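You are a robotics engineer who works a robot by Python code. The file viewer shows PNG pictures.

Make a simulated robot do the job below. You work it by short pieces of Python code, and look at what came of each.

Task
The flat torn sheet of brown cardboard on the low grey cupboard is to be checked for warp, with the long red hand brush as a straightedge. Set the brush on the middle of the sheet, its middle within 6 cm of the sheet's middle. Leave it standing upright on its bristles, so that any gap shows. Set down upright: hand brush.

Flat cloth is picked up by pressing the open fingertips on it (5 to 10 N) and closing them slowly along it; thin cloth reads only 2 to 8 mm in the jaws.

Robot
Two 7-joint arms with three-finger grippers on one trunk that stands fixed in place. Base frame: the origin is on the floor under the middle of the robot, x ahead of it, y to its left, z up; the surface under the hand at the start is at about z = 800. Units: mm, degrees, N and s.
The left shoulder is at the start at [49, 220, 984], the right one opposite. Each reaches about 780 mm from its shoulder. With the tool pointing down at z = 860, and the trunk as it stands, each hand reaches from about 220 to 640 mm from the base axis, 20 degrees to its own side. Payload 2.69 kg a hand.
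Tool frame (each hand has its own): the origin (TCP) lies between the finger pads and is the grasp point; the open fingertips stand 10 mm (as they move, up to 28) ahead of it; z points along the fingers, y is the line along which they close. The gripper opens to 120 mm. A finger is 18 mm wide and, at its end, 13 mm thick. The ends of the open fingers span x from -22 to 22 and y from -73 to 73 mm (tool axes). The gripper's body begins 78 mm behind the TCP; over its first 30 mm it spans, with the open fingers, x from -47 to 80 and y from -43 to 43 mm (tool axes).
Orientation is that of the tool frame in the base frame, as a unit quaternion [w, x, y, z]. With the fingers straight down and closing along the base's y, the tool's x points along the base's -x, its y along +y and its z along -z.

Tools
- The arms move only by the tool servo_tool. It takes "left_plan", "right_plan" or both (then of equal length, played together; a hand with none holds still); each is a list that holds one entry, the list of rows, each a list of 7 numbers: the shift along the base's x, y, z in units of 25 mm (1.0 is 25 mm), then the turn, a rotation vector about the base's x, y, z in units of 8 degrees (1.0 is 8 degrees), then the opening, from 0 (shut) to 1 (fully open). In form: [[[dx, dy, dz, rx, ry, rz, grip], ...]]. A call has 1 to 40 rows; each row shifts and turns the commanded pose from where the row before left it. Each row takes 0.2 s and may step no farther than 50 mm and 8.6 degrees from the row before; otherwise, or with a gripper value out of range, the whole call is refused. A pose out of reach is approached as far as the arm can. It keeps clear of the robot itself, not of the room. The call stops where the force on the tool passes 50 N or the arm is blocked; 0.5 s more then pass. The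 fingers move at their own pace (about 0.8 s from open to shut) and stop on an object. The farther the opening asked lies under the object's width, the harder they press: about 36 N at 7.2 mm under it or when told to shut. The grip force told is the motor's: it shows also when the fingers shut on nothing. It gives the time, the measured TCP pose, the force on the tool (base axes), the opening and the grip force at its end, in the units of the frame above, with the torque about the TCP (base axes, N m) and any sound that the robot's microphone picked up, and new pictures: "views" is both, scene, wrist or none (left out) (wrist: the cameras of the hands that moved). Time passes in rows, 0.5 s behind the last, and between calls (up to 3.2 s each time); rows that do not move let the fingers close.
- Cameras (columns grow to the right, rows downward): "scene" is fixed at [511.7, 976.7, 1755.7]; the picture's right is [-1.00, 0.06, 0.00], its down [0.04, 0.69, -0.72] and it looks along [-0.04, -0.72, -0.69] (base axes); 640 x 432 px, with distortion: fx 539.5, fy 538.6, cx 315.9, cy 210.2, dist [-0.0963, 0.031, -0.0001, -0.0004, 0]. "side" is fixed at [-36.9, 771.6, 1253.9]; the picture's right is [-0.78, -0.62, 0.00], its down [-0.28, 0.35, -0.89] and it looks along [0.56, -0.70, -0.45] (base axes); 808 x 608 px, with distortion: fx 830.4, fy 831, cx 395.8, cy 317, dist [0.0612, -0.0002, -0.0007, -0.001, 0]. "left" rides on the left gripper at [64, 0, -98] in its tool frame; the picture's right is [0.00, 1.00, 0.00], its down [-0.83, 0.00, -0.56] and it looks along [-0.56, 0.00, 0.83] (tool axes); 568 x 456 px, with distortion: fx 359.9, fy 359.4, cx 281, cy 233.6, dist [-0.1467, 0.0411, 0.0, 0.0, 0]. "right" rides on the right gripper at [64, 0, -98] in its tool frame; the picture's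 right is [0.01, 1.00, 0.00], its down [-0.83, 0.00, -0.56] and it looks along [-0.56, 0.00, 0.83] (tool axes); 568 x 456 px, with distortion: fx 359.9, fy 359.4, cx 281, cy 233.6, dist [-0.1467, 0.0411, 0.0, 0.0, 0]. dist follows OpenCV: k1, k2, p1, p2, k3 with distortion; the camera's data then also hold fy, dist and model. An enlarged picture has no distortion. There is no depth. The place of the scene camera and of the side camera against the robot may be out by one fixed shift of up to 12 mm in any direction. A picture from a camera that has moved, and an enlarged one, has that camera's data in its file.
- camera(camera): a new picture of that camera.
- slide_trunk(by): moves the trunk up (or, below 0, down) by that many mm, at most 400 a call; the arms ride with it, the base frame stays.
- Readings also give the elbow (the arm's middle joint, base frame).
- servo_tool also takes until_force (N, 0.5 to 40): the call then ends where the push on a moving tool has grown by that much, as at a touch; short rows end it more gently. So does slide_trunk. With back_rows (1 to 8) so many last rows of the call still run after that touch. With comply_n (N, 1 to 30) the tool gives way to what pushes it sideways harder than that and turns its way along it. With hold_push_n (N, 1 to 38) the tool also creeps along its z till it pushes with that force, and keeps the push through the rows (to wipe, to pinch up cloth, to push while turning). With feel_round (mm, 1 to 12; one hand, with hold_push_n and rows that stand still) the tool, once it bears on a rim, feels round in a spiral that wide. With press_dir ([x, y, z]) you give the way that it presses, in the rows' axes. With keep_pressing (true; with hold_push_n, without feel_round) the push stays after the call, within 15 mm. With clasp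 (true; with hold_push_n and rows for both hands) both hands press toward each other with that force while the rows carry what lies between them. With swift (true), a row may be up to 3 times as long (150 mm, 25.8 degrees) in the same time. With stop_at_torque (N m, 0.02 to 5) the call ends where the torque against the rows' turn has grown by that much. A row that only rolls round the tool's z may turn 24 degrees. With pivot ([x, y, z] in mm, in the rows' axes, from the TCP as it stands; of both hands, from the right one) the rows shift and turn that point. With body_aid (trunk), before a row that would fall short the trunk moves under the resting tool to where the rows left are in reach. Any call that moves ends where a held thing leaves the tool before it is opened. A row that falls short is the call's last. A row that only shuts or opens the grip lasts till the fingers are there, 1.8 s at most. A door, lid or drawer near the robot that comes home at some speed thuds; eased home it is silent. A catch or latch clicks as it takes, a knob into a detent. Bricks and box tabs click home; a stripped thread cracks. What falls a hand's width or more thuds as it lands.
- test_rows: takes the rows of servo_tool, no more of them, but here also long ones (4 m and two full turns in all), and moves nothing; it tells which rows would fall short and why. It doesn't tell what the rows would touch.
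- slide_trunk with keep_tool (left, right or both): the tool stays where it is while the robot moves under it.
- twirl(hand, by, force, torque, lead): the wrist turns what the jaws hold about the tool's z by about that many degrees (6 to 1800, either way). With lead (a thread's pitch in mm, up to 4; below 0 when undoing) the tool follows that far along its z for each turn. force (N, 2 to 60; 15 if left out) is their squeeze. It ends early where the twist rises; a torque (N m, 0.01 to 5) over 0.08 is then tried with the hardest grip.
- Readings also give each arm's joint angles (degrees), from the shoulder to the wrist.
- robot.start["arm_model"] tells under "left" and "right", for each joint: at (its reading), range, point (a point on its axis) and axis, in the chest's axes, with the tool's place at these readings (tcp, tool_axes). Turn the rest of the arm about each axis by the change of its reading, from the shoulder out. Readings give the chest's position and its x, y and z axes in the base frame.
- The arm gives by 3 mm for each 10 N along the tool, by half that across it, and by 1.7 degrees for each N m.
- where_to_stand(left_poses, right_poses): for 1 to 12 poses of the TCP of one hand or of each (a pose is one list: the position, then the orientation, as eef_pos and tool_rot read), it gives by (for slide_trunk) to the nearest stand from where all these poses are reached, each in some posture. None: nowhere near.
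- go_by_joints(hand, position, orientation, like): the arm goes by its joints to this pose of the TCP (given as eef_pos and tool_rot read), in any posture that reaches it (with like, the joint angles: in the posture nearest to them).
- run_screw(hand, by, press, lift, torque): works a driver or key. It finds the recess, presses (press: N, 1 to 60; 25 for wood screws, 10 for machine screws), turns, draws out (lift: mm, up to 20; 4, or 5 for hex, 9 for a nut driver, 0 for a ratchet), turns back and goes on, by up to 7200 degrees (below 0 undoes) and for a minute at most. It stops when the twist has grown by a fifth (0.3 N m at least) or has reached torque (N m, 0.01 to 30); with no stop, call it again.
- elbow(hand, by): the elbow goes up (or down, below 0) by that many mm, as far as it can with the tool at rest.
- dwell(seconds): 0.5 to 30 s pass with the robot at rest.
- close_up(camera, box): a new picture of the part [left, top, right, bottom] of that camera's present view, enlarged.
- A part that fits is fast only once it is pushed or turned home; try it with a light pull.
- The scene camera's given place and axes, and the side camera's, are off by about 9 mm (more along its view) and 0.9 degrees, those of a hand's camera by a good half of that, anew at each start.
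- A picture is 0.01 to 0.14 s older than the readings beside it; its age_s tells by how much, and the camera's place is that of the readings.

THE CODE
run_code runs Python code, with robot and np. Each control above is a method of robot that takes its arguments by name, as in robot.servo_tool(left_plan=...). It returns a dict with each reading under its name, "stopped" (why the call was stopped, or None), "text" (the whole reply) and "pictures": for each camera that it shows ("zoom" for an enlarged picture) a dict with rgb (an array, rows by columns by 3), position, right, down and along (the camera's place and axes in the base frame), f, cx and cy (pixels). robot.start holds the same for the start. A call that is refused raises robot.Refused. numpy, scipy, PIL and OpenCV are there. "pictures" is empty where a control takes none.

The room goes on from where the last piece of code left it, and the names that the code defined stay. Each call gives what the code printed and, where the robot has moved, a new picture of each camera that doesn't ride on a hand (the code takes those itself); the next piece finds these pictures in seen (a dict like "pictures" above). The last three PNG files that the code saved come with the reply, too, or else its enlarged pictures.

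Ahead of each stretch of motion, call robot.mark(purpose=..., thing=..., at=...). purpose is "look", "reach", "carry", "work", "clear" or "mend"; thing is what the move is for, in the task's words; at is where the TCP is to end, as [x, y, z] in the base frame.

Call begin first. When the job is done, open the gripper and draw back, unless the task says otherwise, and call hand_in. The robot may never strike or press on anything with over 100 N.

Request:
begin()

```text
The code runs in /workdir/runs/start0.
clock: 0.0
left_eef_pos: [404.9, 235.8, 1013.2]
left_tool_rot: [0.0, 0.0, 1.0, 0.0]
left_force: [0.5, 0.9, 0.0]
left_ft_torque: [0.01, 0.01, -0.01]
left_gripper_width: 119.9
left_gripper_force: 0.0
left_joint angles: [169.6, 41.6, 61.2, 90.4, -51.6, -100.8, 42.2]
left_elbow: [196.8, 395.5, 1165.5]
right_eef_pos: [396.9, -86.3, 1072.6]
right_tool_rot: [0.0, 0.001, 1.0, 0.0]
right_force: [-0.4, -0.5, -0.5]
right_ft_torque: [0.0, -0.03, 0.01]
right_gripper_width: 120.0
right_gripper_force: 0.1
right_joint angles: [169.6, 16.4, 68.2, 72.9, -40.0, -103.1, 52.2]
right_elbow: [224.1, -276.4, 1214.3]
trunk travel left (down, up): [-354.0, 84.0]
chest position: [30.8, 0.5, 992.1]
chest axes: [[0.9047, -0.0002, -0.426], [0.0002, 1.0, 0.0], [0.426, -0.0001, 0.9047]]
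at 0 s; pictures: scene, side
```

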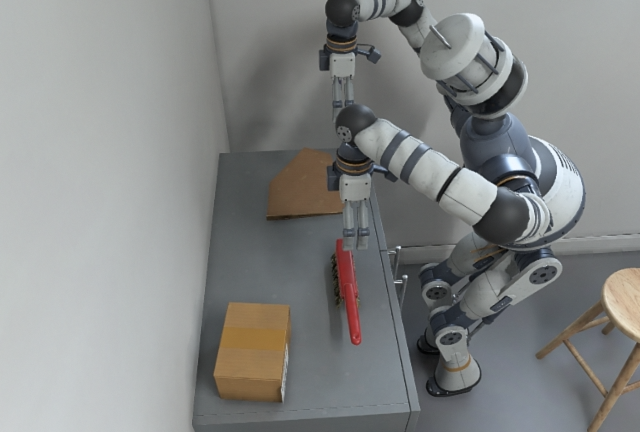

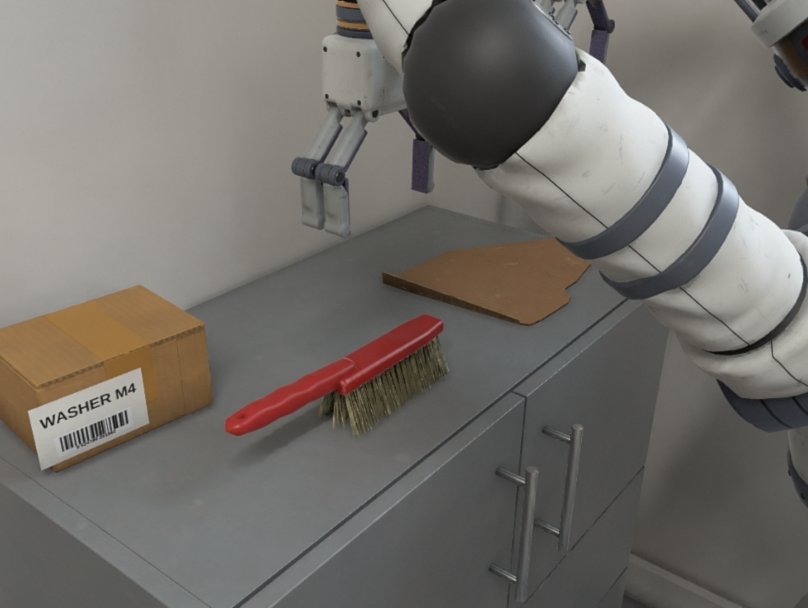

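```python
from PIL import Image
print(robot.start.keys())
P={}
for c in ['scene','side','left','right']:
    r=robot.camera(camera=c)
    print(r['text'])
    P[c]=r['pictures'][c]
    print({k:v for k,v in P[c].items() if k!='rgb'})
    Image.fromarray(P[c]['rgb']).save(c+'0.png')
print(robot.start['arm_model'])
```

```text
dict_keys(['stopped', 'text', 'clock', 'left_eef_pos', 'left_tool_rot', 'left_force', 'left_ft_torque', 'left_gripper_width', 'left_gripper_force', 'left_joint angles', 'left_elbow', 'right_eef_pos', 'right_tool_rot', 'right_force', 'right_ft_torque', 'right_gripper_width', 'right_gripper_force', 'right_joint angles', 'right_elbow', 'trunk travel left (down, up)', 'chest position', 'chest axes', 'pictures', 'arm_model'])
taken
{'position': array([ 511.7,  976.7, 1755.7]), 'right': array([-0.9982,  0.0594,  0.    ]), 'down': array([ 0.0412,  0.6926, -0.7201]), 'along': array([-0.0427, -0.7188, -0.6939]), 'f': 539.5, 'cx': 315.9, 'cy': 210.2, 'fy': 538.6, 'dist': array([-0.0963,  0.031 , -0.0001, -0.0004,  0.    ]), 'model': 'radial', 'age_s': 0.077}
taken
{'position': array([ -36.9,  771.6, 1253.9]), 'right': array([-0.781 , -0.6246,  0.    ]), 'down': array([-0.2835,  0.3544, -0.8911]), 'along': array([ 0.5565, -0.6959, -0.4538]), 'f': 830.4, 'cx': 395.8, 'cy': 317.0, 'fy': 831.0, 'dist': array([ 0.0612, -0.0002, -0.0007, -0.001 ,  0.    ]), 'model': 'radial', 'age_s': 0.082}
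taken
{'position': array([ 341.1,  237.6, 1112.3]), 'right': array([ 3.7e-03,  1.0e+00, -7.0e-04]), 'down': array([ 0.8315, -0.0026,  0.5555]), 'along': array([ 0.5555, -0.0026, -0.8315]), 'f': 359.9, 'cx': 281.0, 'cy': 233.6, 'fy': 359.4, 'dist': array([-0.1467,  0.0411,  0.    ,  0.    ,  0.    ]), 'model': 'radial', 'age_s': 0.041}
taken
{'position': array([ 332.3,  -86.5, 1171.6]), 'right': array([-0.0032,  1.    , -0.0015]), 'down': array([0.831 , 0.0035, 0.5563]), 'along': array([ 5.563e-01,  5.000e-04, -8.310e-01]), 'f': 359.9, 'cx': 281.0, 'cy': 233.6, 'fy': 359.4, 'dist': array([-0.1467,  0.0411,  0.    ,  0.    ,  0.    ]), 'model': 'radial', 'age_s': 0.034}
{'left': {'at': [169.6, 41.56, 61.19, 90.39, -51.64, -100.82, 42.24], 'range': [[-66.0, 170.0], [-23.0, 147.0], [-147.0, 147.0], [2.0, 144.0], [-164.0, 164.0], [-115.0, 115.0], [-172.0, 172.0]], 'point': [[20.0, 154.2, 0.0], [20.0, 220.2, 0.0], [31.8, 278.2, 64.3], [75.7, 394.9, 228.0], [129.4, 356.7, 290.2], [235.1, 236.1, 377.9], [258.5, 236.1, 328.1]], 'axis': [[0.0, -1.0, 0.0], [-0.9836, 0.0, 0.1806], [-0.1351, -0.6635, -0.7359], [0.804, 0.3606, -0.4727], [-0.5781, 0.6601, -0.4797], [-0.6081, -0.7405, -0.2862], [-0.4259, 0.0001, 0.9048]], 'slides': [False, False, False, False, False, False, False], 'tcp': [328.9, 236.1, 178.5], 'tool_axes': [[-0.9048, -0.0002, -0.4259], [-0.0001, 1.0, -0.0002], [0.4259, -0.0001, -0.9048]]}, 'right': {'at': [169.6, 16.44, 68.25, 72.95, -39.99, -103.11, 52.15], 'range': [[-66.0, 170.0], [-23.0, 147.0], [-147.0, 147.0], [2.0, 144.0], [-164.0, 164.0], [-115.0, 115.0], [-172.0, 172.0]], 'point': [[20.0, -154.2, 0.0], [20.0, -220.2, 0.0], [35.1, -244.9, 82.4], [82.1, -277.4, 280.1], [121.6, -226.3, 343.6], [202.9, -85.9, 427.7], [226.3, -85.8, 377.9]], 'axis': [[0.0, -1.0, 0.0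], [0.9836, 0.0, -0.1806], [0.1732, -0.283, 0.9434], [-0.8946, 0.3555, 0.2709], [0.4447, 0.7687, 0.4598], [0.7142, -0.6141, 0.3359], [0.4256, 0.0001, -0.9049]], 'slides': [False, False, False, False, False, False, False], 'tcp': [296.7, -85.8, 228.2], 'tool_axes': [[-0.9049, 0.0007, -0.4256], [0.0006, 1.0, 0.0004], [0.4256, 0.0001, -0.9049]]}}
at 0 s; pictures: side0.png, left0.png, right0.png
```

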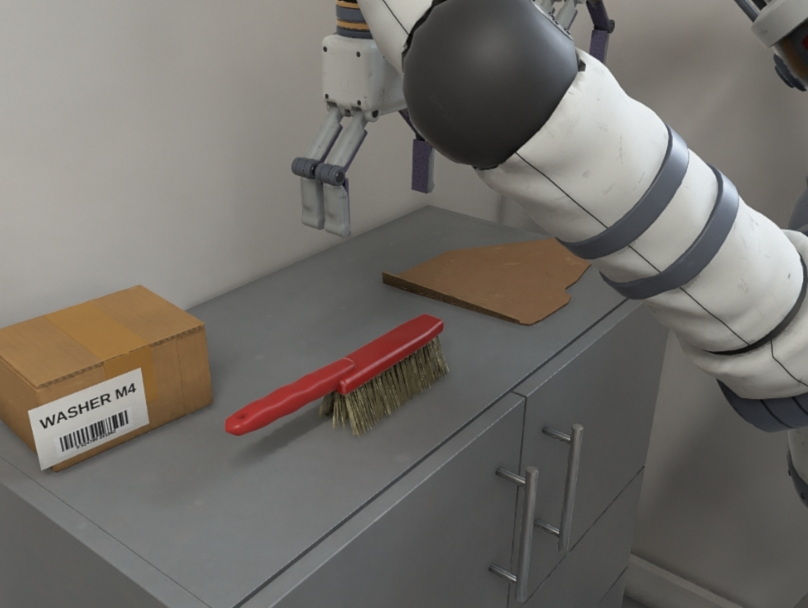

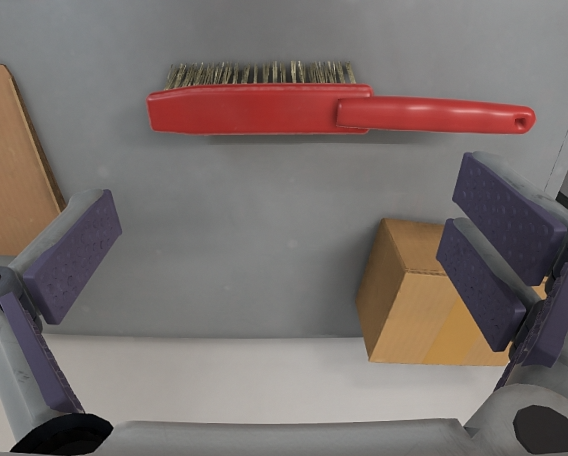

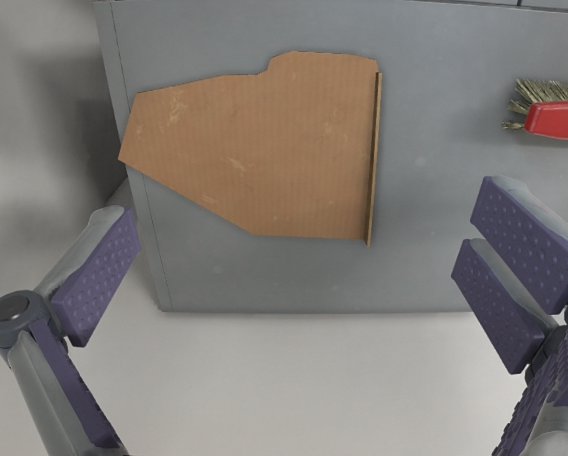

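```python
Z={}
for n,c,b in [('sb','side',[210,280,470,476]),('ss','side',[370,200,610,380]),('cb','scene',[250,130,430,360])]:
    r=robot.close_up(camera=c,box=b)
    Z[n]=r['pictures']['zoom']
    print(r['text'],Z[n]['rgb'].shape,{k:v for k,v in Z[n].items() if k!='rgb'})
    Image.fromarray(Z[n]['rgb']).save(n+'.png')
```

```text
3.12 times; it has an f, cx and cy of its own (609, 808, 3) {'position': array([ -36.9,  771.6, 1253.9]), 'right': array([-0.781 , -0.6246,  0.    ]), 'down': array([-0.2835,  0.3544, -0.8911]), 'along': array([ 0.5565, -0.6959, -0.4538]), 'f': 2587.0, 'cx': 576.6, 'cy': 115.1, 'age_s': 0.082}
3.38 times; it has an f, cx and cy of its own (609, 808, 3) {'position': array([ -36.9,  771.6, 1253.9]), 'right': array([-0.781 , -0.6246,  0.    ]), 'down': array([-0.2835,  0.3544, -0.8911]), 'along': array([ 0.5565, -0.6959, -0.4538]), 'f': 2803.8, 'cx': 87.0, 'cy': 395.2, 'age_s': 0.082}
1.87 times; it has an f, cx and cy of its own (435, 640, 3) {'position': array([ 511.7,  976.7, 1755.7]), 'right': array([-0.9982,  0.0594,  0.    ]), 'down': array([ 0.0412,  0.6926, -0.7201]), 'along': array([-0.0427, -0.7188, -0.6939]), 'f': 1008.9, 'cx': 274.1, 'cy': 151.1, 'age_s': 0.077}
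at 0 s; pictures: sb.png, ss.png, cb.png
```

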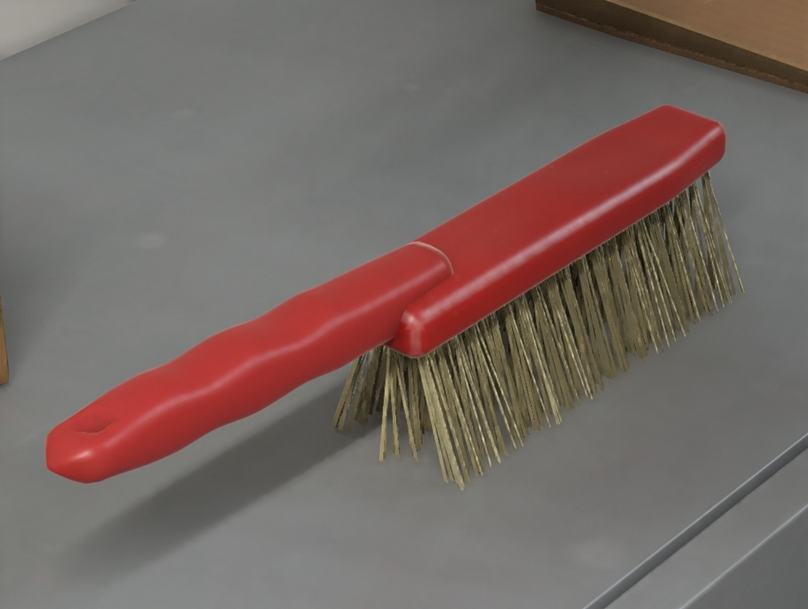

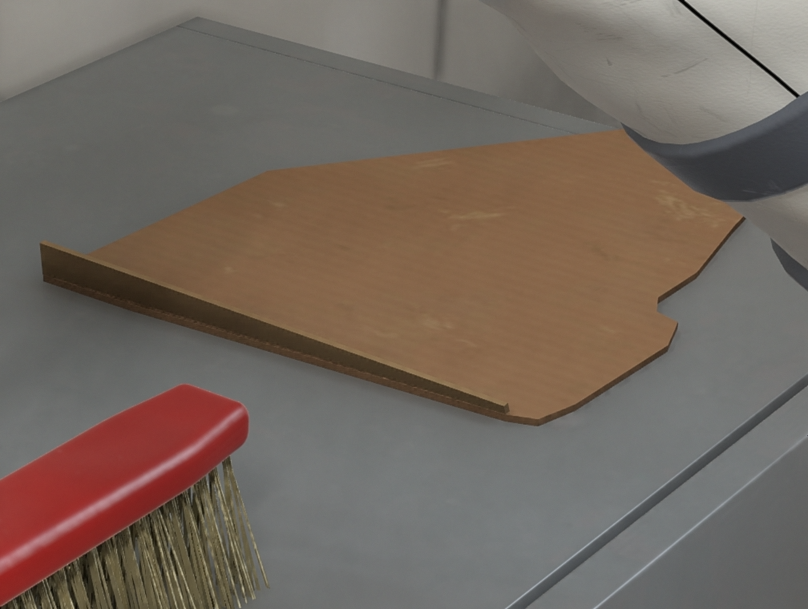

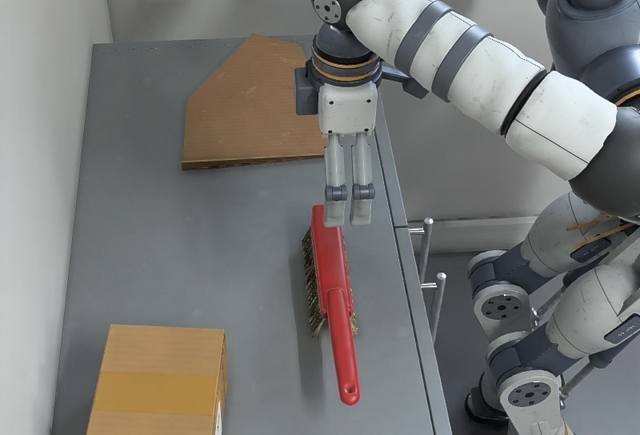

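```python
for n,c,b in [('lb','left',[130,10,400,190]),('lh','left',[320,20,568,200]),('rs','right',[100,30,400,270])]:
    r=robot.close_up(camera=c,box=b)
    Z[n]=r['pictures']['zoom']
    print(r['text'],Z[n]['rgb'].shape,{k:v for k,v in Z[n].items() if k!='rgb'})
    Image.fromarray(Z[n]['rgb']).save(n+'.png')
```

```text
1.94 times; it has an f, cx and cy of its own (453, 568, 3) {'position': array([ 341.1,  237.6, 1112.3]), 'right': array([ 3.7e-03,  1.0e+00, -7.0e-04]), 'down': array([ 0.8315, -0.0026,  0.5555]), 'along': array([ 0.5555, -0.0026, -0.8315]), 'f': 699.6, 'cx': 318.8, 'cy': 505.5, 'age_s': 0.041}
1.98 times; it has an f, cx and cy of its own (453, 568, 3) {'position': array([ 341.1,  237.6, 1112.3]), 'right': array([ 3.7e-03,  1.0e+00, -7.0e-04]), 'down': array([ 0.8315, -0.0026,  0.5555]), 'along': array([ 0.5555, -0.0026, -0.8315]), 'f': 711.7, 'cx': -77.4, 'cy': 500.2, 'age_s': 0.041}
1.74 times; it has an f, cx and cy of its own (453, 568, 3) {'position': array([ 332.3,  -86.5, 1171.6]), 'right': array([-0.0032,  1.    , -0.0015]), 'down': array([0.831 , 0.0035, 0.5563]), 'along': array([ 5.563e-01,  5.000e-04, -8.310e-01]), 'f': 627.9, 'cx': 345.0, 'cy': 386.8, 'age_s': 0.034}
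at 0 s; pictures: lb.png, lh.png, rs.png
```

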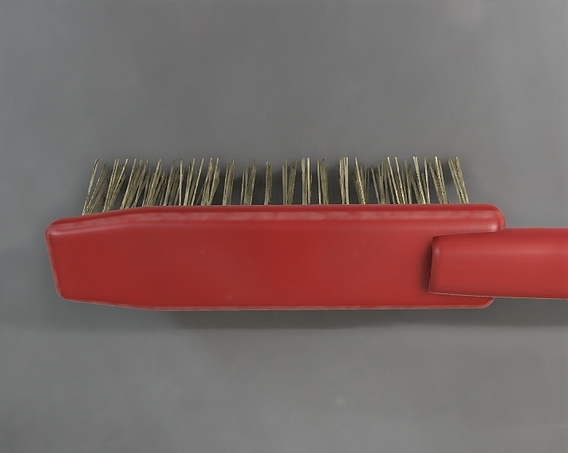

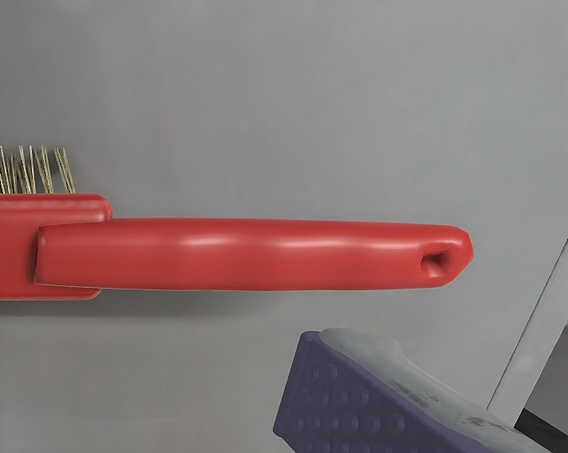

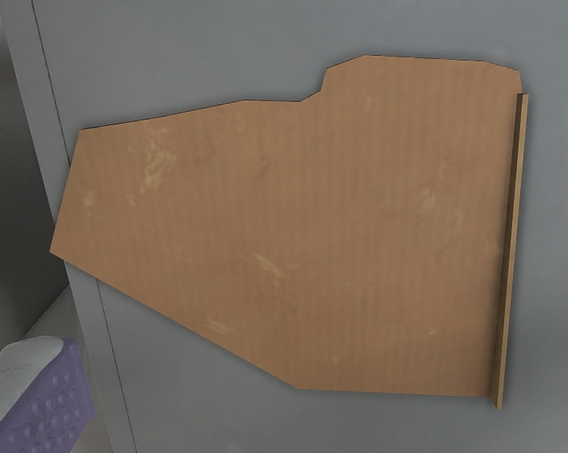

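```python
import cv2
def ray(p,u,v):
    if 'dist' in p:
        K=np.array([[p['f'],0,p['cx']],[0,p.get('fy',p['f']),p['cy']],[0,0,1]])
        x,y=cv2.undistortPoints(np.array([[[u,v]]],float),K,np.array(p['dist']))[0,0]
    else:
        x,y=(u-p['cx'])/p['f'],(v-p['cy'])/p['f']
    d=p['along']+x*p['right']+y*p['down']
    return np.array(p['position'],float),d/np.linalg.norm(d)
def onz(p,u,v,z):
    o,d=ray(p,u,v); return o+d*(z-o[2])/d[2]
def tri(*obs):
    A=np.zeros((3,3));b=np.zeros(3);R=[]
    for p,u,v in obs:
        o,d=ray(p,u,v);M=np.eye(3)-np.outer(d,d);A+=M;b+=M@o;R.append((o,M))
    X=np.linalg.solve(A,b)
    return X.round(1),[round(float(np.linalg.norm(M@(X-o))),1) for o,M in R]
def proj(p,X):
    d=np.array(X,float)-p['position'];z=d@p['along'];x=d@p['right']/z;y=d@p['down']/z
    if 'dist' in p:
        k1,k2,p1,p2,k3=p['dist'];r2=x*x+y*y;s=1+k1*r2+k2*r2*r2
        x,y=x*s+2*p1*x*y+p2*(r2+2*x*x),y*s+p1*(r2+2*y*y)+2*p2*x*y
    return np.array([p['cx']+p['f']*x,p['cy']+p.get('fy',p['f'])*y])
np.set_printoptions(suppress=True,precision=1)
print('sheet')
print(tri((Z['ss'],270,171),(Z['rs'],298,389)))
print(tri((Z['ss'],270,171),(Z['rs'],298,389),(Z['cb'],188,100)))
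print(tri((Z['ss'],659,299),(Z['rs'],301,101)))
print(tri((Z['ss'],677,322),(Z['rs'],327,68)))
print(tri((Z['ss'],668,347),(Z['rs'],365,56)))
print(tri((Z['ss'],696,275),(Z['rs'],245,100)))
print('lip',tri((Z['ss'],42,241),(Z['rs'],500,408)),tri((Z['ss'],507,405),(Z['rs'],524,94)))
print('brush')
print('hole',tri((Z['sb'],93,425),(Z['lh'],436,262)),tri((Z['sb'],93,425),(Z['lh'],436,262),(Z['cb'],349,388)))
print('handle start',tri((Z['sb'],437,250),(Z['lh'],39,255)))
print('tip far',tri((Z['sb'],667,105),(Z['lb'],62,296)))
print('tip near',tri((Z['sb'],722,124),(Z['lb'],48,232)))
print('bristle',tri((Z['sb'],463,489),(Z['lb'],456,157)),tri((Z['sb'],744,292),(Z['lb'],97,158)))
```

```text
sheet
(array([ 577.7, -119. ,  808.4]), [0.3, 0.3])
(array([ 573.4, -116.5,  810.6]), [2.4, 3.1, 3.8])
(array([ 392.4, -110.4,  807.1]), [0.2, 0.2])
(array([376.8, -96.1, 807.4]), [0.6, 0.6])
(array([370.7, -76.6, 806.6]), [0.0, 0.0])
(array([ 392.4, -140.3,  806.4]), [0.4, 0.4])
lip (array([584.6,  20.4, 822.3]), [1.2, 1.2]) (array([388. ,   7.5, 810.9]), [0.2, 0.2])
brush
hole (array([410. , 408.7, 874.6]), [4.0, 4.0]) (array([406.7, 410.8, 875.1]), [5.5, 4.5, 5.0])
handle start (array([407.5, 277.5, 870.2]), [2.9, 2.9])
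tip far (array([419.5, 147.5, 864.1]), [3.0, 3.0])
tip near (array([397.5, 147.3, 864.2]), [2.7, 2.7])
bristle (array([383.7, 293.9, 804.2]), [3.7, 3.7]) (array([382.6, 152. , 807.7]), [3.3, 3.3])
at 0 s; pictures: none, as the robot has not moved
```

```python
pts=[(80,130),(50,251),(298,389),(491,397),(518,94),(518,71),(484,62),(365,56),(327,68),(321,91),(301,101),(245,100),(165,116)]
for z in (803,807):
    S=np.array([onz(Z['rs'],u,v,z) for u,v in pts])
    if z==807: print(S)
    x,y=S[:,0],S[:,1];x1,y1=np.roll(x,-1),np.roll(y,-1);c=x*y1-x1*y;A=c.sum()/2
    print(z,'centroid',((x+x1)*c).sum()/6/A,((y+y1)*c).sum()/6/A,'bbox',(S.min(0)+S.max(0))/2,S.max(0)-S.min(0), cv2.minAreaRect(S[:,:2].astype(np.float32)))
print('brush')
for u,v in [(48,225),(62,298),(140,208),(150,309),(300,205),(300,309),(495,204),(490,307)]:
    print((u,v),onz(Z['lb'],u,v,860))
for u,v in [(39,226),(35,284),(250,218),(250,290),(473,250),(430,224),(430,288)]:
    print((u,v),onz(Z['lh'],u,v,868))
print('right cam brush tip',onz(P['right'],531,104,862),onz(P['right'],526,130,862))
print(tri((P['right'],533,105),(Z['lb'],48,232)),tri((P['right'],528,130),(Z['lb'],62,296)))
print('cupboard',[onz(P['right'],u,v,803) for u,v in [(160,311),(95,3),(460,312),(400,0)]])
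print('box',[onz(P['left'],u,v,803) for u,v in [(384,219),(357,295)]])
```

```text
803 centroid 477.74675138960373 -102.30751997272417 bbox [ 479.3 -125.4  803. ] [216.3 286.7   0. ] ((475.364013671875, -123.0028076171875), (290.99700927734375, 212.15664672851562), 87.6259765625)
[[ 407.4 -232.3  807. ]
 [ 477.3 -266.8  807. ]
 [ 578.4 -119.2  807. ]
 [ 584.6   16.8  807. ]
 [ 388.4    5.2  807. ]
 [ 377.4    3.5  807. ]
 [ 373.3  -14.8  807. ]
 [ 370.7  -76.6  807. ]
 [ 376.3  -96.3  807. ]
 [ 387.3  -99.6  807. ]
 [ 392.3 -110.4  807. ]
 [ 391.9 -140.4  807. ]
 [ 400.  -184.5  807. ]]
807 centroid 476.1683818682842 -102.1359787901661 bbox [ 477.7 -125.   807. ] [213.9 283.6   0. ] ((473.8114013671875, -122.606689453125), (287.839111328125, 209.8543243408203), 87.62596893310547)
brush
(48, 225) [393.9 144.6 860. ]
(62, 298) [419.  144.2 860. ]
(140, 208) [388.6 176.8 860. ]
(150, 309) [423.1 175.5 860. ]
(300, 205) [387.8 230.9 860. ]
(300, 309) [423.3 230.3 860. ]
(495, 204) [387.8 296.6 860. ]
(490, 307) [422.8 299.5 860. ]
(39, 226) [396.2 275.4 868. ]
(35, 284) [415.2 275.7 868. ]
(250, 218) [393.9 344.1 868. ]
(250, 290) [417.5 350.  868. ]
(473, 250) [404.4 421.1 868. ]
(430, 224) [396.  403.5 868. ]
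(430, 288) [417.1 411.7 868. ]
right cam brush tip [398.9 136.9 862. ] [422.9 140.4 862. ]
(array([398.9, 142.7, 856.7]), [1.9, 1.9]) (array([421. , 143.8, 859.4]), [2.4, 2.4])
cupboard [array([ 718. , -265.1,  803. ]), array([ 323.3, -258.7,  803. ]), array([721.3, 185.9, 803. ]), array([323.6,  20.7, 803. ])]
box [array([530.2, 341.6, 803. ]), array([635.3, 326.1, 803. ])]
at 0 s; pictures: none, as the robot has not moved
```

```python
def onx(p,u,v,x):
    o,d=ray(p,u,v); return o+d*(x-o[0])/d[0]
print('head side',[onx(Z['sb'],u,v,390) for u,v in [(425,318),(425,354),(560,232),(560,270),(724,128),(724,156),(463,489),(590,398)]])
print('wall',onz(P['scene'],420,262,0),onz(P['scene'],620,252,0))
def ease(n):
    t=np.linspace(0,1,n+1)
    # trapezoid speed profile
    tt=(t[1:]+t[:-1])/2
    w=np.minimum(1,np.minimum(tt,1-tt)/0.25)
    return w/w.sum()
def rows(d,rot,g0,g1,n):
    w=ease(n);c=np.cumsum(w)
    return [[*(np.array(d,float)*w[i]/25),*(np.array(rot,float)*w[i]/8),float(np.clip(g0+(g1-g0)*c[i],0,1))] for i in range(n)]
L0=np.array(robot.start['left_eef_pos']);R0=np.array(robot.start['right_eef_pos'])
pre=np.array([407,255,925.])
lp=rows(pre-L0,[0,0,-90],1,0.65,15)
rp=rows(np.array([385,-320,1072.6])-R0,[0,0,0],1,1,15)
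print(robot.test_rows(left_plan=[lp],right_plan=[rp])['text'])
ext=[[0,0,-59/25,0,0,0,.65],[0,0,55/25,0,0,0,.3],[63/25,-375/25,0,0,0,0,.3],[0,0,-52/25,0,0,0,.3],[0,0,4,0,0,0,.7]]
print(robot.test_rows(left_plan=[lp+ext],right_plan=[rp+[[0,0,0,0,0,0,1]]*5])['text'])
```

```text
head side [array([390. , 306.8, 868.5]), array([390. , 307.3, 856.6]), array([390. , 245.8, 869.5]), array([390. , 245.8, 856.3]), array([390. , 161.5, 870.8]), array([390. , 161. , 860.3]), array([390. , 292.3, 801.6]), array([390. , 231. , 802.6])]
wall [ -22.4 -495.9   -0. ] [-935.7 -492.4   -0. ]
right hand would fall short: row 12, 13, 14 (row 12: joint 1, 6 at its end (1 is at the shoulder); short by 20.0 mm and 0.0 degrees; another posture of the arm reaches the last pose; with body_aid the robot looks for a place from which the rows are in reach)
left hand would fall short: row 18, 19, 20 (row 18: the arm would meet the robot's body; short by 18.0 mm and 0.0 degrees; no clear posture reaches the last pose from here; it does with the tool turned by [-30.0, 0.0, 0.0] degrees about the base axes; with body_aid the robot looks for a place from which the rows are in reach)
right hand would fall short: row 12, 13, 14, 15, 16, 17, 18, 19, 20 (row 12: joint 1, 6 at its end (1 is at the shoulder); short by 20.0 mm and 0.0 degrees; another posture of the arm reaches the last pose; with body_aid the robot looks for a place from which the rows are in reach)
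at 0 s; pictures: scene, side
```

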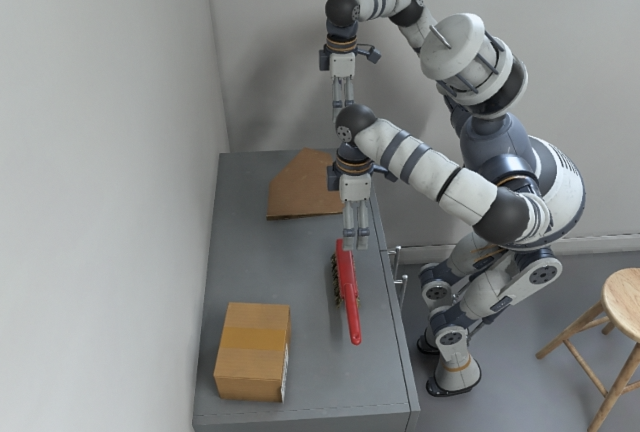

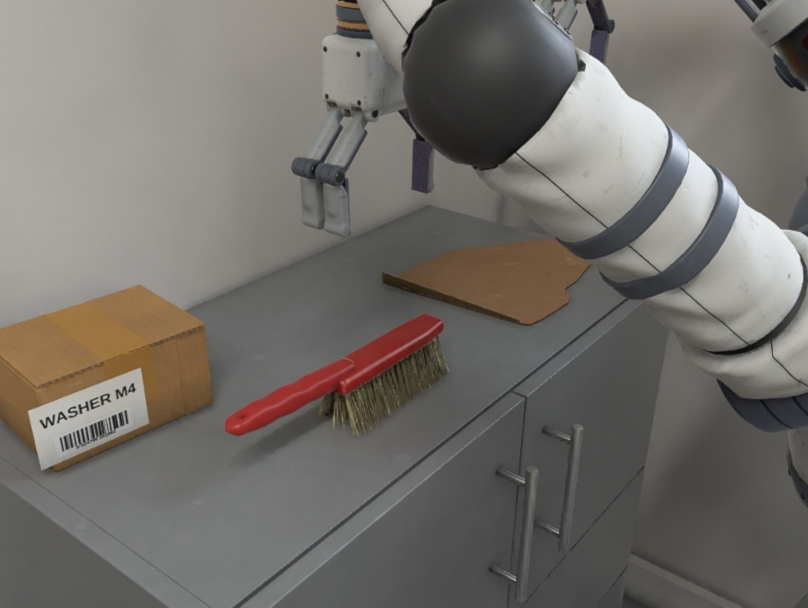

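```python
def T(l,r):
    n=max(len(l),len(r))
    l=l+[[0,0,0,0,0,0,l[-1][6]]]*(n-len(l)); r=r+[[0,0,0,0,0,0,r[-1][6]]]*(n-len(r))
    return robot.test_rows(left_plan=[l],right_plan=[r])['text']
def row(d,rot=(0,0,0),g=1): return [*(np.array(d,float)/25),*(np.array(rot,float)/8),g]
for yaw in (-90,90):
  for Rp in ([400,-300,1000],[330,-330,960],[280,-330,900],[420,-340,950]):
    l=[row(pre-L0,[0,0,yaw],.65),row([0,0,-59],g=.65),row([0,0,50],g=.3),row([63,-375,0],g=.3),row([0,0,-47],g=.3),row([0,0,80],g=.65)]
    print('LEFT',yaw,Rp,T(l,[row(np.array(Rp)-R0)]))
for yaw in (-90,90):
  for Lp in ([400,480,1013],[330,520,980]):
    r=[row([0,0,0]),row(pre-R0,[0,0,yaw],.65),row([0,0,-59],g=.65),row([0,0,50],g=.3),row([63,-375,0],g=.3),row([0,0,-47],g=.3),row([0,0,80],g=.65)]
    print('RIGHT',yaw,Lp,T([row(np.array(Lp)-L0)],r))
```

```text
LEFT -90 [400, -300, 1000] left hand would fall short: row 4, 5, 6 (row 4: the arm would meet the robot's body; short by 17.0 mm and 0.0 degrees; no clear posture reaches the last pose from here; it does with the tool turned by [-30.0, 0.0, 0.0] degrees about the base axes; with body_aid the robot looks for a place from which the rows are in reach)
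LEFT -90 [330, -330, 960] left hand would fall short: row 4, 5, 6 (row 4: the arm would meet the robot's body; short by 17.0 mm and 0.0 degrees; no clear posture reaches the last pose from here; it does with the tool turned by [-30.0, 0.0, 0.0] degrees about the base axes; with body_aid the robot looks for a place from which the rows are in reach)
LEFT -90 [280, -330, 900] left hand would fall short: row 4, 5, 6 (row 4: the arm would meet the robot's body; short by 17.0 mm and 0.0 degrees; no clear posture reaches the last pose from here; it does with the tool turned by [-30.0, 0.0, 0.0] degrees about the base axes; with body_aid the robot looks for a place from which the rows are in reach)
LEFT -90 [420, -340, 950] left hand would fall short: row 4, 5, 6 (row 4: the arm would meet the robot's body; short by 17.0 mm and 0.0 degrees; no clear posture reaches the last pose from here; it does with the tool turned by [-30.0, 0.0, 0.0] degrees about the base axes; with body_aid the robot looks for a place from which the rows are in reach)
LEFT 90 [400, -300, 1000] left hand would fall short: row 4, 5, 6 (row 4: the arm would meet the robot's body; short by 16.0 mm and 0.0 degrees; no clear posture reaches the last pose from here; it does with the tool turned by [-30.0, 0.0, 0.0] degrees about the base axes; with body_aid the robot looks for a place from which the rows are in reach)
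LEFT 90 [330, -330, 960] left hand would fall short: row 4, 5, 6 (row 4: the arm would meet the robot's body; short by 16.0 mm and 0.0 degrees; no clear posture reaches the last pose from here; it does with the tool turned by [-30.0, 0.0, 0.0] degrees about the base axes; with body_aid the robot looks for a place from which the rows are in reach)
LEFT 90 [280, -330, 900] left hand would fall short: row 4, 5, 6 (row 4: the arm would meet the robot's body; short by 16.0 mm and 0.0 degrees; no clear posture reaches the last pose from here; it does with the tool turned by [-30.0, 0.0, 0.0] degrees about the base axes; with body_aid the robot looks for a place from which the rows are in reach)
LEFT 90 [420, -340, 950] left hand would fall short: row 4, 5, 6 (row 4: the arm would meet the robot's body; short by 16.0 mm and 0.0 degrees; no clear posture reaches the last pose from here; it does with the tool turned by [-30.0, 0.0, 0.0] degrees about the base axes; with body_aid the robot looks for a place from which the rows are in reach)
RIGHT -90 [400, 480, 1013] right hand would fall short: row 2, 3, 4, 5 (row 2: the arm would meet the robot's body; short by 129.0 mm and 32.0 degrees; another posture of the arm reaches the last pose; with body_aid the robot looks for a place from which the rows are in reach)
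RIGHT -90 [330, 520, 980] left hand would fall short: row 1, 2, 3, 4, 5, 6, 7 (row 1: joint 1, 6 at its end (1 is at the shoulder); short by 134.0 mm and 0.0 degrees; another posture of the arm reaches the last pose; with body_aid the robot looks for a place from which the rows are in reach)
right hand would fall short: row 2, 3, 4, 5 (row 2: the arm would meet the robot's body; short by 129.0 mm and 32.0 degrees; another posture of the arm reaches the last pose; with body_aid the robot looks for a place from which the rows are in reach)
RIGHT 90 [400, 480, 1013] right hand would fall short: row 2, 3, 4, 5 (row 2: the arm would meet the robot's body; short by 129.0 mm and 32.0 degrees; another posture of the arm reaches the last pose; with body_aid the robot looks for a place from which the rows are in reach)
RIGHT 90 [330, 520, 980] left hand would fall short: row 1, 2, 3, 4, 5, 6, 7 (row 1: joint 1, 6 at its end (1 is at the shoulder); short by 134.0 mm and 0.0 degrees; another posture of the arm reaches the last pose; with body_aid the robot looks for a place from which the rows are in reach)
right hand would fall short: row 2, 3, 4, 5 (row 2: the arm would meet the robot's body; short by 129.0 mm and 32.0 degrees; another posture of the arm reaches the last pose; with body_aid the robot looks for a place from which the rows are in reach)
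at 0 s; pictures: scene, side
```

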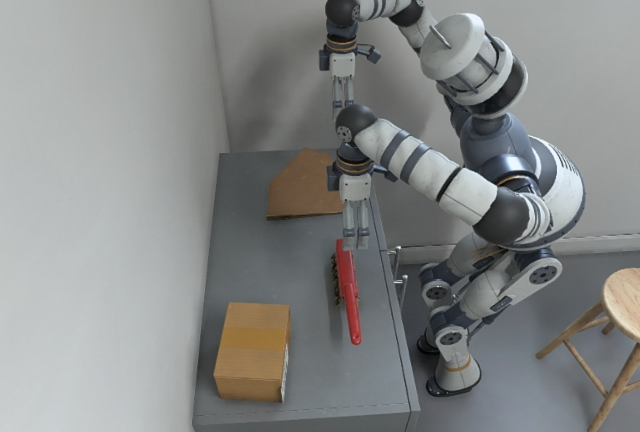

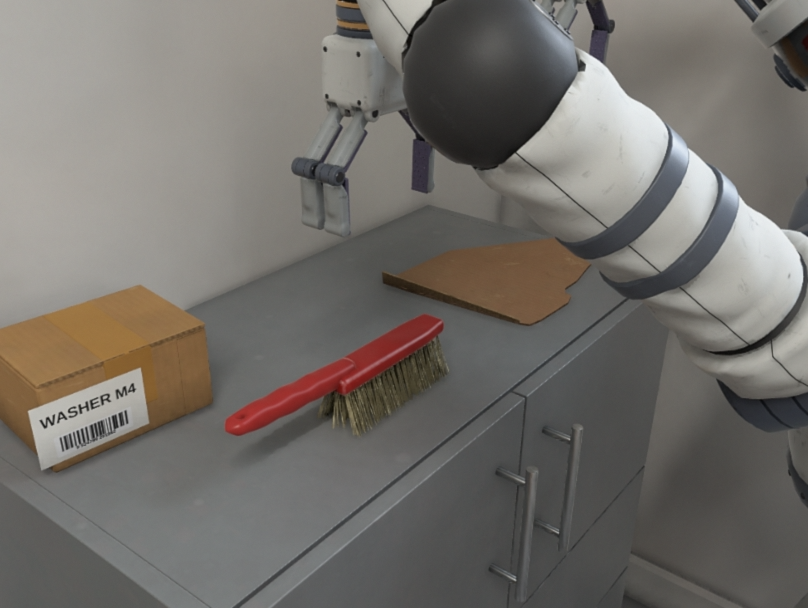

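```python
from scipy.spatial.transform import Rotation as Rot
def rv(yaw,tilt): return (Rot.from_euler('x',tilt,degrees=True)*Rot.from_euler('z',yaw,degrees=True)).as_rotvec(degrees=True)
for yaw in (-90,90):
  for tilt in (-10,-15,-20):
    Rp=[400,-310,1030]
    l=[row(pre-L0,rv(yaw,tilt),.65),row([0,0,-59],g=.65),row([0,0,50],g=.3),row([65,-375,0],g=.3),row([0,0,-47],g=.3),row([0,25,90],g=.65),row([0,-50,0],g=.65)]
    print('LEFT',yaw,tilt,T(l,[row(np.array(Rp)-R0)]))
```

```text
LEFT -90 -10 left hand would fall short: row 7 (row 7: the arm would meet the robot's body; short by 20.0 mm and 0.0 degrees; no clear posture reaches the last pose from here; it does with the tool turned by [-30.0, 0.0, 0.0] degrees about the base axes; with body_aid the robot looks for a place from which the rows are in reach)
LEFT -90 -15 every row is in reach
LEFT -90 -20 every row is in reach
LEFT 90 -10 left hand would fall short: row 7 (row 7: the arm would meet the robot's body; short by 20.0 mm and 0.0 degrees; no clear posture reaches the last pose from here; it does with the tool turned by [-30.0, 0.0, 0.0] degrees about the base axes; with body_aid the robot looks for a place from which the rows are in reach)
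LEFT 90 -15 every row is in reach
LEFT 90 -20 every row is in reach
at 0 s; pictures: scene, side
```

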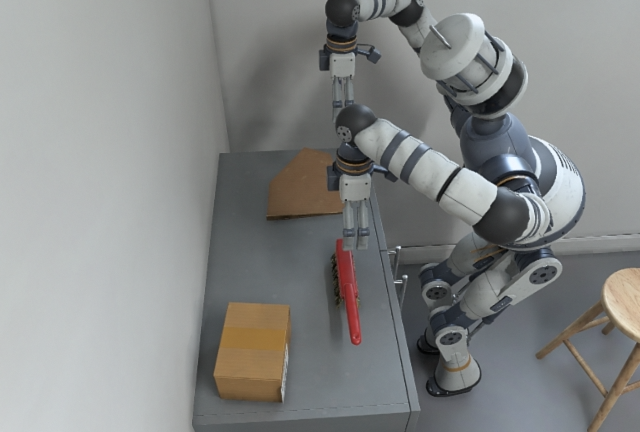

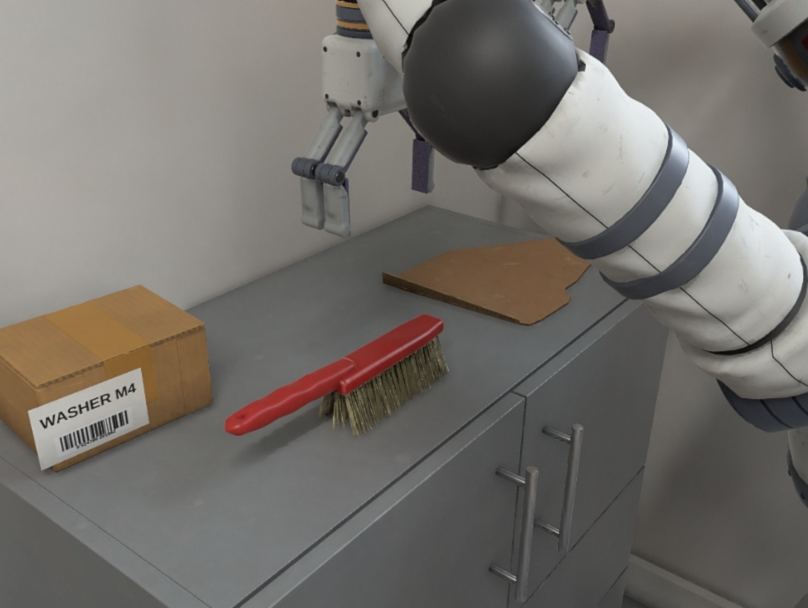

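```python
# wall corner from two cameras (vertical line)
o1,d1=ray(P['scene'],222,100);o2,d2=ray(Z['ss'],440,40)
t=np.linalg.solve(np.array([d1[:2],-d2[:2]]).T,(o2-o1)[:2]);print('corner',o1+t[0]*d1,o2+t[1]*d2)
am=robot.start['arm_model'];C=np.array(robot.start['chest position']);CA=np.array(robot.start['chest axes']).T
def fk(h,q):
    m=am[h];R=np.eye(3);t=np.zeros(3);pts=[]
    for i in range(7):
        p=np.array(m['point'][i]);a=np.array(m['axis'][i]);pts.append(R@p+t)
        Ri=Rot.from_rotvec(a/np.linalg.norm(a)*np.radians(q[i]-m['at'][i])).as_matrix()
        t=R@(p-Ri@p)+t;R=R@Ri
    return C+CA@(R@np.array(m['tcp'])+t),CA@R@np.array(m['tool_axes']).T,[C+CA@p for p in pts]
from scipy.optimize import least_squares
def ik(h,q0,p,Rm):
    lo,hi=np.array(am[h]['range']).T
    def f(q):
        a,b,_=fk(h,q);return np.r_[a-p,300*Rot.from_matrix(b@Rm.T).as_rotvec(),0.02*(q-q0)]
    return least_squares(f,np.clip(q0,lo+.01,hi-.01),bounds=(lo,hi)).x
Rd=np.diag([-1,1,-1.])
for Rp in ([395,-230,1045],[380,-225,1030],[397,-230,1072]):
    q=np.array(am['right']['at'])
    for s in np.linspace(0,1,8): q=ik('right',q,R0+s*(np.array(Rp)-R0),Rd)
    print(Rp,q,fk('right',q)[2][3],fk('right',q)[2][5])
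    l=[row(pre-L0,rv(-90,-15),.65),row([0,0,-59],g=.65),row([0,0,50],g=.3),row([65,-375,0],g=.3),row([0,0,-47],g=.3),row([0,25,90],g=.65)]
    print(T(l,[row(np.array(Rp)-R0)]))
```

```text
corner [ 718.5 -481.3  843.3] [ 718.5 -481.3  732.7]
[395, -230, 1045] [ 170.    40.1   65.9   86.6  -50.6 -106.4   43.4] [ 196.2 -387.7 1172.4] [ 395.  -230.1 1265.4]
every row is in reach
[380, -225, 1030] [ 170.    42.9   67.    93.5  -50.6 -104.5   47.5] [ 191.1 -398.9 1165.9] [ 380.  -225.1 1250.4]
every row is in reach
[397, -230, 1072] [ 170.    37.5   68.3   80.   -50.4 -111.    41.6] [ 199.8 -376.2 1179.3] [ 397.  -230.1 1292.4]
every row is in reach
at 0 s; pictures: scene, side
```

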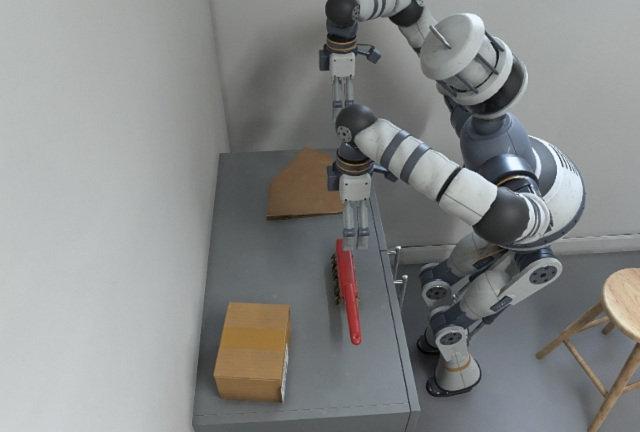

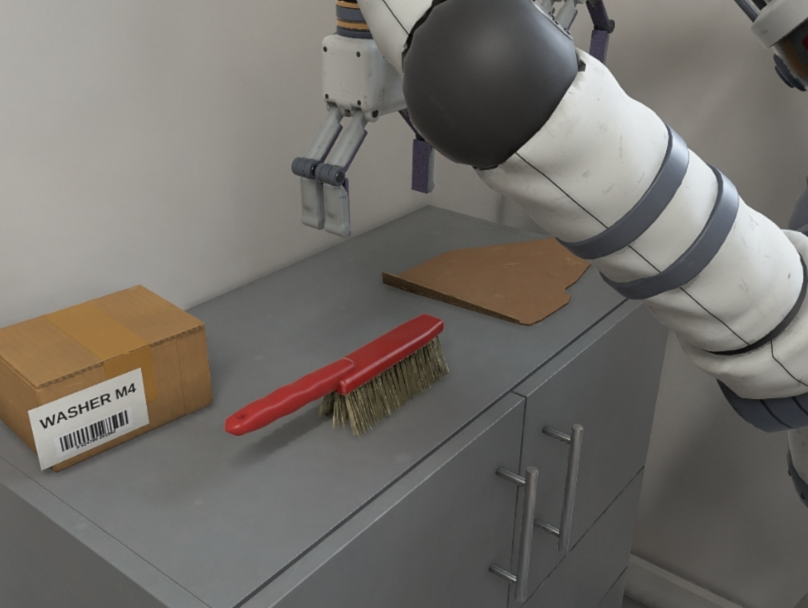

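```python
pre=np.array([407,274,920.])
lp=rows(pre-L0,rv(-90,-15),1,0.62,15)
rp=rows(np.array([397,-230,1066])-R0,[0,0,0],1,1,15)
t=robot.test_rows(left_plan=[lp],right_plan=[rp])['text'];print(t)
def show(r):
    print(r['text'])
if 'every row' in t:
    robot.mark(purpose='reach',thing='long red hand brush',at=[407,260,866])
    r=robot.servo_tool(left_plan=[lp],right_plan=[rp],views='wrist');show(r)
    P1=r['pictures']
    for c in P1: Image.fromarray(P1[c]['rgb']).save(c+'1.png')
```

```text
every row is in reach
clock: 3.4
left_eef_pos: [406.5, 274.9, 920.2]
left_tool_rot: [0.095, 0.701, 0.7, -0.094]
left_force: [0.0, -0.8, -0.4]
left_ft_torque: [0.02, 0.05, -0.03]
left_gripper_width: 76.2
left_gripper_force: 0.0
left_joint angles: [148.8, 63.3, 76.0, 100.1, -60.3, -93.8, -51.3]
left_elbow: [184.7, 468.9, 1063.3]
right_eef_pos: [395.7, -230.4, 1066.2]
right_tool_rot: [0.0, 0.001, 1.0, 0.0]
right_force: [0.6, -0.2, 0.6]
right_ft_torque: [-0.01, -0.01, 0.01]
right_gripper_width: 120.0
right_gripper_force: 0.0
right_joint angles: [170.7, 38.0, 66.9, 81.7, -49.8, -109.5, 41.9]
right_elbow: [198.4, -377.9, 1179.8]
left joints allow a turn about the tool's z of: [120.0, -230.0]
right joints allow a turn about the tool's z of: [130.0, -210.0]
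trunk travel left (down, up): [-354.0, 84.0]
chest position: [31.8, -0.2, 991.4]
chest axes: [[0.9042, -0.0001, -0.4271], [0.0, 1.0, -0.0001], [0.4271, 0.0001, 0.9042]]
at 3 s; pictures: scene, side, right1.png, left1.png
```

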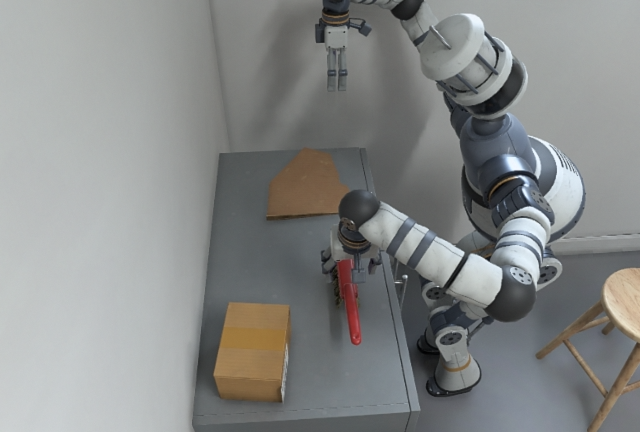

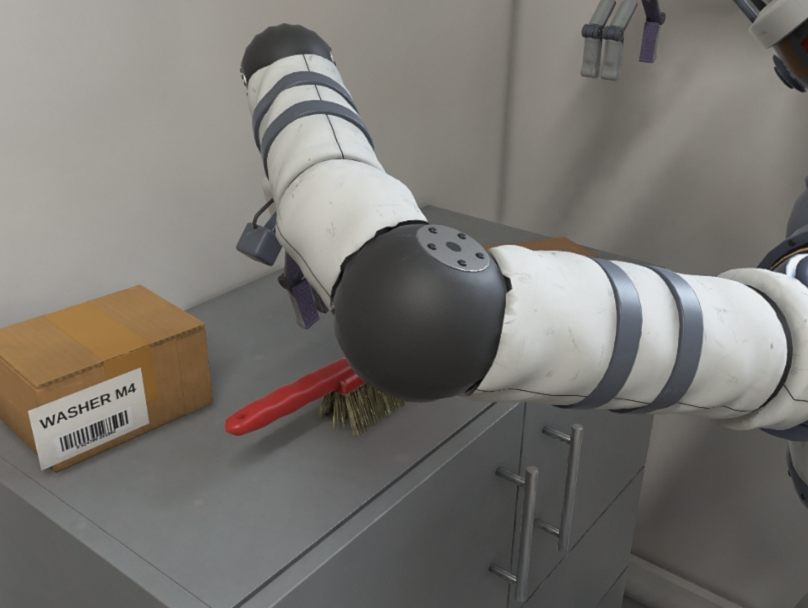

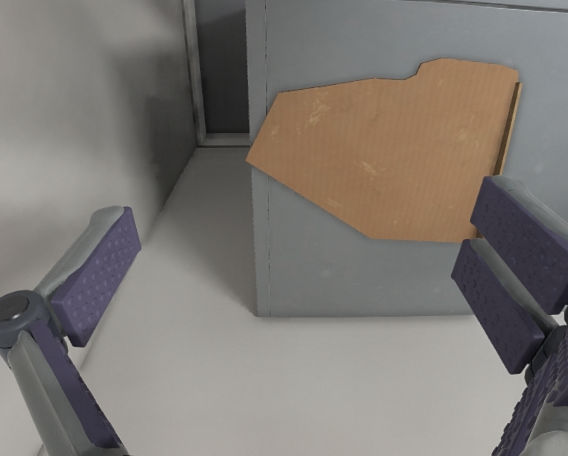

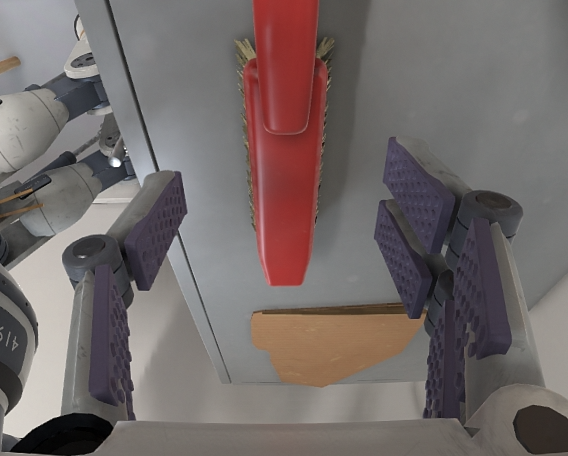

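```python
p=P1['left'];print({k:v for k,v in p.items() if k!='rgb'})
print('tip',tri((p,270,285),(Z['lb'],48,232)),tri((p,302,285),(Z['lb'],62,296)))
print('handle start',tri((p,286,134),(Z['lh'],38,258)))
for a,b in [((244,75),(328,75)),((249,160),(321,160)),((257,245),(313,245)),((253,5),(319,5))]:
    A=onz(p,*a,858);B=onz(p,*b,858);print(A,B,(A+B)/2,np.linalg.norm(A-B))
print('tcp px',proj(p,r['left_eef_pos']))
print('sheet',tri((P1['right'],246,160),(Z['rs'],50,251)),tri((P1['right'],369,238),(Z['rs'],298,389)),tri((P1['right'],278,93),(Z['rs'],80,130)))
```

```text
{'position': array([408.4, 363.2, 999. ]), 'right': array([ 1., -0.,  0.]), 'down': array([-0. , -0.7,  0.8]), 'along': array([-0. , -0.8, -0.7]), 'f': 359.9, 'cx': 281.0, 'cy': 233.6, 'fy': 359.4, 'dist': array([-0.1,  0. ,  0. ,  0. ,  0. ]), 'model': 'radial', 'age_s': 0.041}
tip (array([398.3, 142.2, 856.2]), [1.3, 1.3]) (array([421.2, 142.4, 856.3]), [1.7, 1.7])
handle start (array([408.8, 275.9, 865.6]), [1.7, 1.7])
[393.4 298.7 858. ] [427.4 298.6 858. ] [410.4 298.6 858. ] 33.98434987135475
[392.6 255.5 858. ] [427.6 255.2 858. ] [410.1 255.3 858. ] 35.05357814131435
[392.9 189.9 858. ] [427.7 189.6 858. ] [410.3 189.7 858. ] 34.80553267950988
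[398.6 325.5 858. ] [422.1 325.4 858. ] [410.4 325.4 858. ] 23.58184267998174
tcp px [276.1 228.5]
sheet (array([ 477.4, -266. ,  809. ]), [0.8, 0.8]) (array([ 582.5, -119.7,  801.8]), [0.5, 0.5]) (array([ 408.1, -232.1,  807.7]), [0.8, 0.8])
at 3 s; pictures: none, as the robot has not moved
```

```python
G=np.array([408.3,259.5,864.])
robot.mark(purpose='reach',thing='long red hand brush',at=G.tolist())
lp=rows(G-pre,[0,0,0],0.62,0.52,6)+[row([0,0,0],g=g) for g in (0.42,0.33,0.22,0.22)]
r=robot.servo_tool(left_plan=[lp],views='wrist');show(r)
P2=r['pictures'];Image.fromarray(P2['left']['rgb']).save('left2.png')
```

```text
clock: 6.7
left_eef_pos: [409.0, 259.3, 863.4]
left_tool_rot: [0.093, 0.702, 0.699, -0.094]
left_force: [0.6, -0.7, 0.7]
left_mean force: [0.24, -0.22, -0.01]
left_ft_torque: [0.01, 0.01, -0.02]
left_gripper_width: 35.9
left_gripper_force: 31.1
left_joint angles: [141.6, 64.2, 75.1, 105.7, -65.2, -85.8, -49.4]
left_elbow: [184.8, 470.0, 1043.7]
right_eef_pos: [395.8, -230.4, 1066.1]
right_tool_rot: [0.0, 0.001, 1.0, 0.0]
right_force: [0.1, -1.3, 0.5]
right_mean force: [0.17, -0.13, -0.22]
right_ft_torque: [0.0, 0.0, 0.01]
right_gripper_width: 120.0
right_gripper_force: 0.2
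right_joint angles: [170.5, 38.1, 67.0, 81.9, -50.0, -109.5, 42.0]
right_elbow: [198.4, -377.9, 1179.8]
left joints allow a turn about the tool's z of: [120.0, -230.0]
trunk travel left (down, up): [-354.0, 84.0]
chest position: [31.6, -0.2, 992.0]
chest axes: [[0.9047, 0.0, -0.426], [0.0, 1.0, 0.0], [0.426, 0.0, 0.9047]]
at 7 s; pictures: scene, side, left2.png
```

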